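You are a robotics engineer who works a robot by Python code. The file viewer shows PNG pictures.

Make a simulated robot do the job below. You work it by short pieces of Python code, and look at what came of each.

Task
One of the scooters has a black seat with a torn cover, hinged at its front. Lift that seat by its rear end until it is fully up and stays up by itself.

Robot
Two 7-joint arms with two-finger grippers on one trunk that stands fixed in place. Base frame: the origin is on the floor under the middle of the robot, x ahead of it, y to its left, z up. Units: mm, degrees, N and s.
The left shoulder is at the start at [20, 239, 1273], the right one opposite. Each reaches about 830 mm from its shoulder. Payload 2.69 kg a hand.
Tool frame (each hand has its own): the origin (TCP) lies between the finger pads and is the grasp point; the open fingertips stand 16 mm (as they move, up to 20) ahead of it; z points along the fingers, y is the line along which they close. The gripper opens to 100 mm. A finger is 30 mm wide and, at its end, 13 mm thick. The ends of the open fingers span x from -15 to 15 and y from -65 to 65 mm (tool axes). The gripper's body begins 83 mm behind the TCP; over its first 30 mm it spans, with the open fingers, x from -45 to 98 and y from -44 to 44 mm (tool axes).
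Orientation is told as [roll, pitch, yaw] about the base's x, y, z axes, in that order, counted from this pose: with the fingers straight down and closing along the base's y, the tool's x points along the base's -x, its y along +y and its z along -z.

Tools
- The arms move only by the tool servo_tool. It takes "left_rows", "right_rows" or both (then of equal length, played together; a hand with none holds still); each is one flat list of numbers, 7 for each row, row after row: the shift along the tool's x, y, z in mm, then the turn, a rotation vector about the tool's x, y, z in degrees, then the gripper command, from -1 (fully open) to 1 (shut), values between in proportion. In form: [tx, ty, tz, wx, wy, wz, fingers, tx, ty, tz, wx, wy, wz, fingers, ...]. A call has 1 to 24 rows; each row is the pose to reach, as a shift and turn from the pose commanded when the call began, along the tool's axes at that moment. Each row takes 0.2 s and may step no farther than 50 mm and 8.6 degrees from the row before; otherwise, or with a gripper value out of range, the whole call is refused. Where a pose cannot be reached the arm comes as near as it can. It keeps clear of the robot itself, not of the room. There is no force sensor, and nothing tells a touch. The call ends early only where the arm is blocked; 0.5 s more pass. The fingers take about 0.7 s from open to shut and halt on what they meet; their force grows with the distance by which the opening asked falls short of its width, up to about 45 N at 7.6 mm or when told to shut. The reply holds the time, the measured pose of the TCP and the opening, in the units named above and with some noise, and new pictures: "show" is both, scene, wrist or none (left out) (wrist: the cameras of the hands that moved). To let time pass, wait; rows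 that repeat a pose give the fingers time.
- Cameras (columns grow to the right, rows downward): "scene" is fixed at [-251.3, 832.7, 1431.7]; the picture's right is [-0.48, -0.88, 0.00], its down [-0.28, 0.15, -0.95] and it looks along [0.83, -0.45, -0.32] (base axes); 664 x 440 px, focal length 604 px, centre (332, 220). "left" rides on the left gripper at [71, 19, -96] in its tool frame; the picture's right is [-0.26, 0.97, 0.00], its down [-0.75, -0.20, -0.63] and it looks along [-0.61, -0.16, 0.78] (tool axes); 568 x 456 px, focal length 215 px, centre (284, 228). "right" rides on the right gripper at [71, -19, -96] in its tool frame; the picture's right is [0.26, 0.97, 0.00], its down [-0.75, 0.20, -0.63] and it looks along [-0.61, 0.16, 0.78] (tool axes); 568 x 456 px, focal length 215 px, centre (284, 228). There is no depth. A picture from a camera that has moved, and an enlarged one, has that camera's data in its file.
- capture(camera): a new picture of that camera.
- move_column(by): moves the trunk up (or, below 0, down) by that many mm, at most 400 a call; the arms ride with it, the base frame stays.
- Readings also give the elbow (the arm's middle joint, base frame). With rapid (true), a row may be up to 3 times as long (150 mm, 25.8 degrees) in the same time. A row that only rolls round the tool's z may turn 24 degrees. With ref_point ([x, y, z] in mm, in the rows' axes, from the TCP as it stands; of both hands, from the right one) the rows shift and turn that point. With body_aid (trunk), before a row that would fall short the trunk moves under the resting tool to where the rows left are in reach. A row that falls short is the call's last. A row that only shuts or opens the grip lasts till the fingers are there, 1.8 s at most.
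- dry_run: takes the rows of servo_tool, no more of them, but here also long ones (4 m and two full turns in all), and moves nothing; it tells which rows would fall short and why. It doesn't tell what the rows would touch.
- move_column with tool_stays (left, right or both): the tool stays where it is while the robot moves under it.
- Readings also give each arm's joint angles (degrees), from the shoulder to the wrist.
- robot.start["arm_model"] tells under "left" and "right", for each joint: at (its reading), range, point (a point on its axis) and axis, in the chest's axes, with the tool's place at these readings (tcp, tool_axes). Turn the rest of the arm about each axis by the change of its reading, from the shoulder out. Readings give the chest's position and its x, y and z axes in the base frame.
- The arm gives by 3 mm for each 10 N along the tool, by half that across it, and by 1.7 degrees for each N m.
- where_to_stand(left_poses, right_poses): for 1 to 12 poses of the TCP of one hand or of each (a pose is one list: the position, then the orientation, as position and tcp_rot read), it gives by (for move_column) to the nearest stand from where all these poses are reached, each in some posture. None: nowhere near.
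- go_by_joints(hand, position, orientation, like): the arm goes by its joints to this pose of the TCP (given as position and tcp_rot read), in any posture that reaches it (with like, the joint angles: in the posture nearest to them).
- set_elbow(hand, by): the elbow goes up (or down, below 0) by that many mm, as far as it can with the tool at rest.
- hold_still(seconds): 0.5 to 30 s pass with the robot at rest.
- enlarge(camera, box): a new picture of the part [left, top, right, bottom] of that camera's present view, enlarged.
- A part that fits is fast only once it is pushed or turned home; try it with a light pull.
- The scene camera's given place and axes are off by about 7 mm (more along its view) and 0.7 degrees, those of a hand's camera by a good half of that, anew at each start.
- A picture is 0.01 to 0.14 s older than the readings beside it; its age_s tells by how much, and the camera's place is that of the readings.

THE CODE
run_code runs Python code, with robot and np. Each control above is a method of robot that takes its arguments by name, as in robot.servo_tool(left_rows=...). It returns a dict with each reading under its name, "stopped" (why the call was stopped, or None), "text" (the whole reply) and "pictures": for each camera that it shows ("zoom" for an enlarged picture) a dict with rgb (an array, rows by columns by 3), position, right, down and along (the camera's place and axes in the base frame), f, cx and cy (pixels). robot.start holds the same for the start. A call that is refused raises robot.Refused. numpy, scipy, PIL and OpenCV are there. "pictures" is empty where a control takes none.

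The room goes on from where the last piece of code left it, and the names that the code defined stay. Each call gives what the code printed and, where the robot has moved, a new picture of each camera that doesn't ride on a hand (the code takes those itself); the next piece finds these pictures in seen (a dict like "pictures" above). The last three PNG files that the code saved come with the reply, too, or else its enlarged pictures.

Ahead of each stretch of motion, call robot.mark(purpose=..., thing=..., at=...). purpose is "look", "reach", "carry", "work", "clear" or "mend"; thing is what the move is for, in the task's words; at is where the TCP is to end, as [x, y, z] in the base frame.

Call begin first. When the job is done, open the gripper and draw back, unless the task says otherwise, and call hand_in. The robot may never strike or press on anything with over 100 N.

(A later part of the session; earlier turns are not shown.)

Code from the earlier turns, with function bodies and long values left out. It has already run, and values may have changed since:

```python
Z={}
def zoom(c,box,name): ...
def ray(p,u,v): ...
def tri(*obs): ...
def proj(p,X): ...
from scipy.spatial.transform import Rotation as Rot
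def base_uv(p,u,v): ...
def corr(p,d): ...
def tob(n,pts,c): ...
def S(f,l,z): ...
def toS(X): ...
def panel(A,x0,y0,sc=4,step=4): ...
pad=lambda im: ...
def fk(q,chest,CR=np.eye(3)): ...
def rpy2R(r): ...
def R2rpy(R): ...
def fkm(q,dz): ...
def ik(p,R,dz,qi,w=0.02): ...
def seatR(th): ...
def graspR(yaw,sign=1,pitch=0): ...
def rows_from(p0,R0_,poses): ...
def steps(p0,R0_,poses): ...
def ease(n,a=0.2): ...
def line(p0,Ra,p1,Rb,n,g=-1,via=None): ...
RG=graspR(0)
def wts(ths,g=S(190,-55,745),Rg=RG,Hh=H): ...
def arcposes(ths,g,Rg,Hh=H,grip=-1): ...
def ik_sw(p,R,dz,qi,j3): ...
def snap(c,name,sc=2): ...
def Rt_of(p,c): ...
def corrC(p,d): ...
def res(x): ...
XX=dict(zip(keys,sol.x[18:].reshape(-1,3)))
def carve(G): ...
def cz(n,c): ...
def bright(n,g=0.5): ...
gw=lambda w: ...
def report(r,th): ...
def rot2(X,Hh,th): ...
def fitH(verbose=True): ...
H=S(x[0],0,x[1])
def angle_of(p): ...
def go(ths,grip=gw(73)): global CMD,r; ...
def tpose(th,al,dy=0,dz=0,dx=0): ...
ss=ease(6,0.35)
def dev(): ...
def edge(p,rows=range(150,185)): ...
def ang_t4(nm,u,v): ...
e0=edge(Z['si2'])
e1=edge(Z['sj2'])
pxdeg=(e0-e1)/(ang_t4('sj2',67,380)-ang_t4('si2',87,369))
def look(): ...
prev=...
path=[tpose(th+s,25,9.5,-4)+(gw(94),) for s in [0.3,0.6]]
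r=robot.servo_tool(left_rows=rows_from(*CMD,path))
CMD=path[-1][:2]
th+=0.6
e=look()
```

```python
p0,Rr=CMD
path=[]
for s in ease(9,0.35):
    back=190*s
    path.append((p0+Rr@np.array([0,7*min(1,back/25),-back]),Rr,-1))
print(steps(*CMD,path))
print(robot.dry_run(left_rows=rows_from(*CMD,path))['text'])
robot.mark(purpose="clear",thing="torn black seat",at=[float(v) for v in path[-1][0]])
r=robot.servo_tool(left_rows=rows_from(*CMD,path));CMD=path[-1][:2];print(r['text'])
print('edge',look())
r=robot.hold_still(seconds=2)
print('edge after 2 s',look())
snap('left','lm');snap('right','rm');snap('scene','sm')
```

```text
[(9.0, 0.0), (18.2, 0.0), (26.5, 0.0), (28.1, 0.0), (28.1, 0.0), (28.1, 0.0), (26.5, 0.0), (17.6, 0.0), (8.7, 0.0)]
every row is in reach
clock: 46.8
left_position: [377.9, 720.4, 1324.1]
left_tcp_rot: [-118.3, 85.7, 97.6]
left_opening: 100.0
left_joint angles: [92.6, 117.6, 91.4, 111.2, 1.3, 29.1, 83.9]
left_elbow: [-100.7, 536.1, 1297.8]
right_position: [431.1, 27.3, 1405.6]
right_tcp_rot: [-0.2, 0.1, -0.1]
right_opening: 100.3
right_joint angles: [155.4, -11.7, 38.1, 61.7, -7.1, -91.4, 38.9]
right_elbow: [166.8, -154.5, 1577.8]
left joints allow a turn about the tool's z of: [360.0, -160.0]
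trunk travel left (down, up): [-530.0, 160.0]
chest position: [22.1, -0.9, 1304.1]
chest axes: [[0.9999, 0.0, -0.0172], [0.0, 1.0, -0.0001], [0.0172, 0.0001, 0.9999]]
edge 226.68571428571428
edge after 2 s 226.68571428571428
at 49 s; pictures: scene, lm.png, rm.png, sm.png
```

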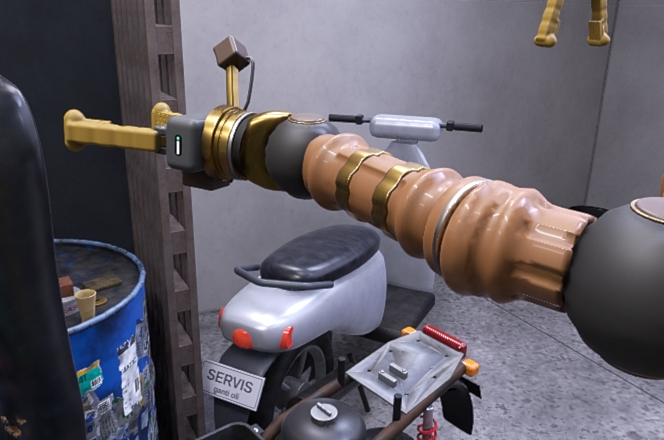

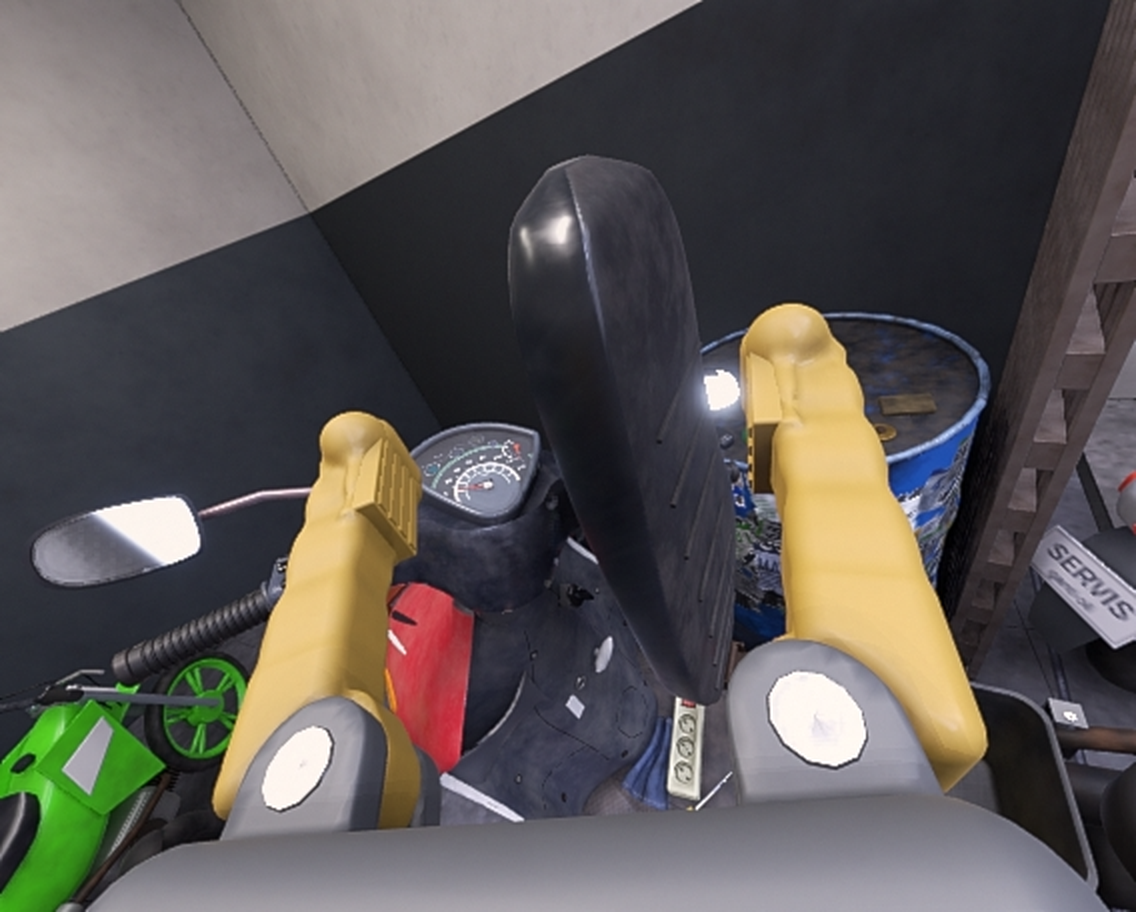

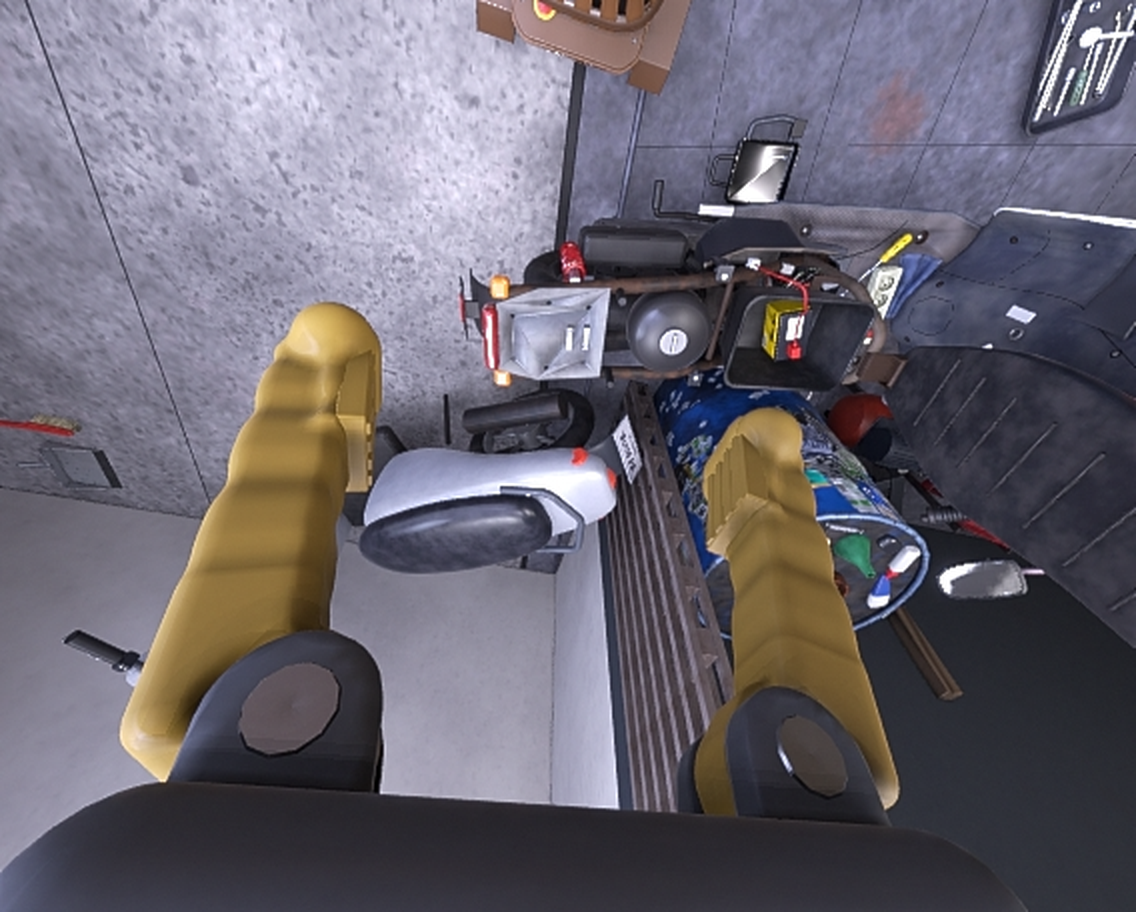

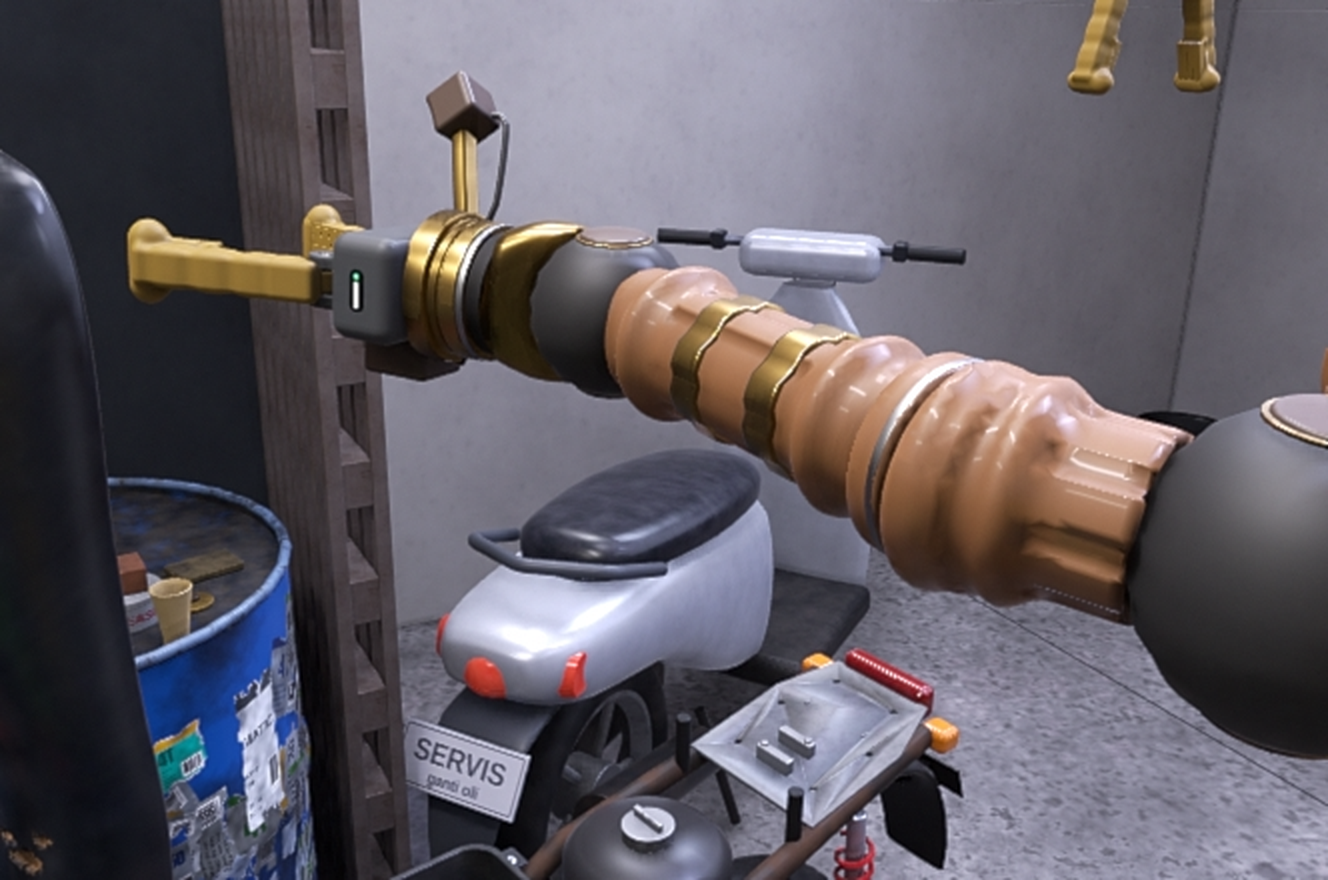

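Request:
hand_in()

```text
Handed in.
```

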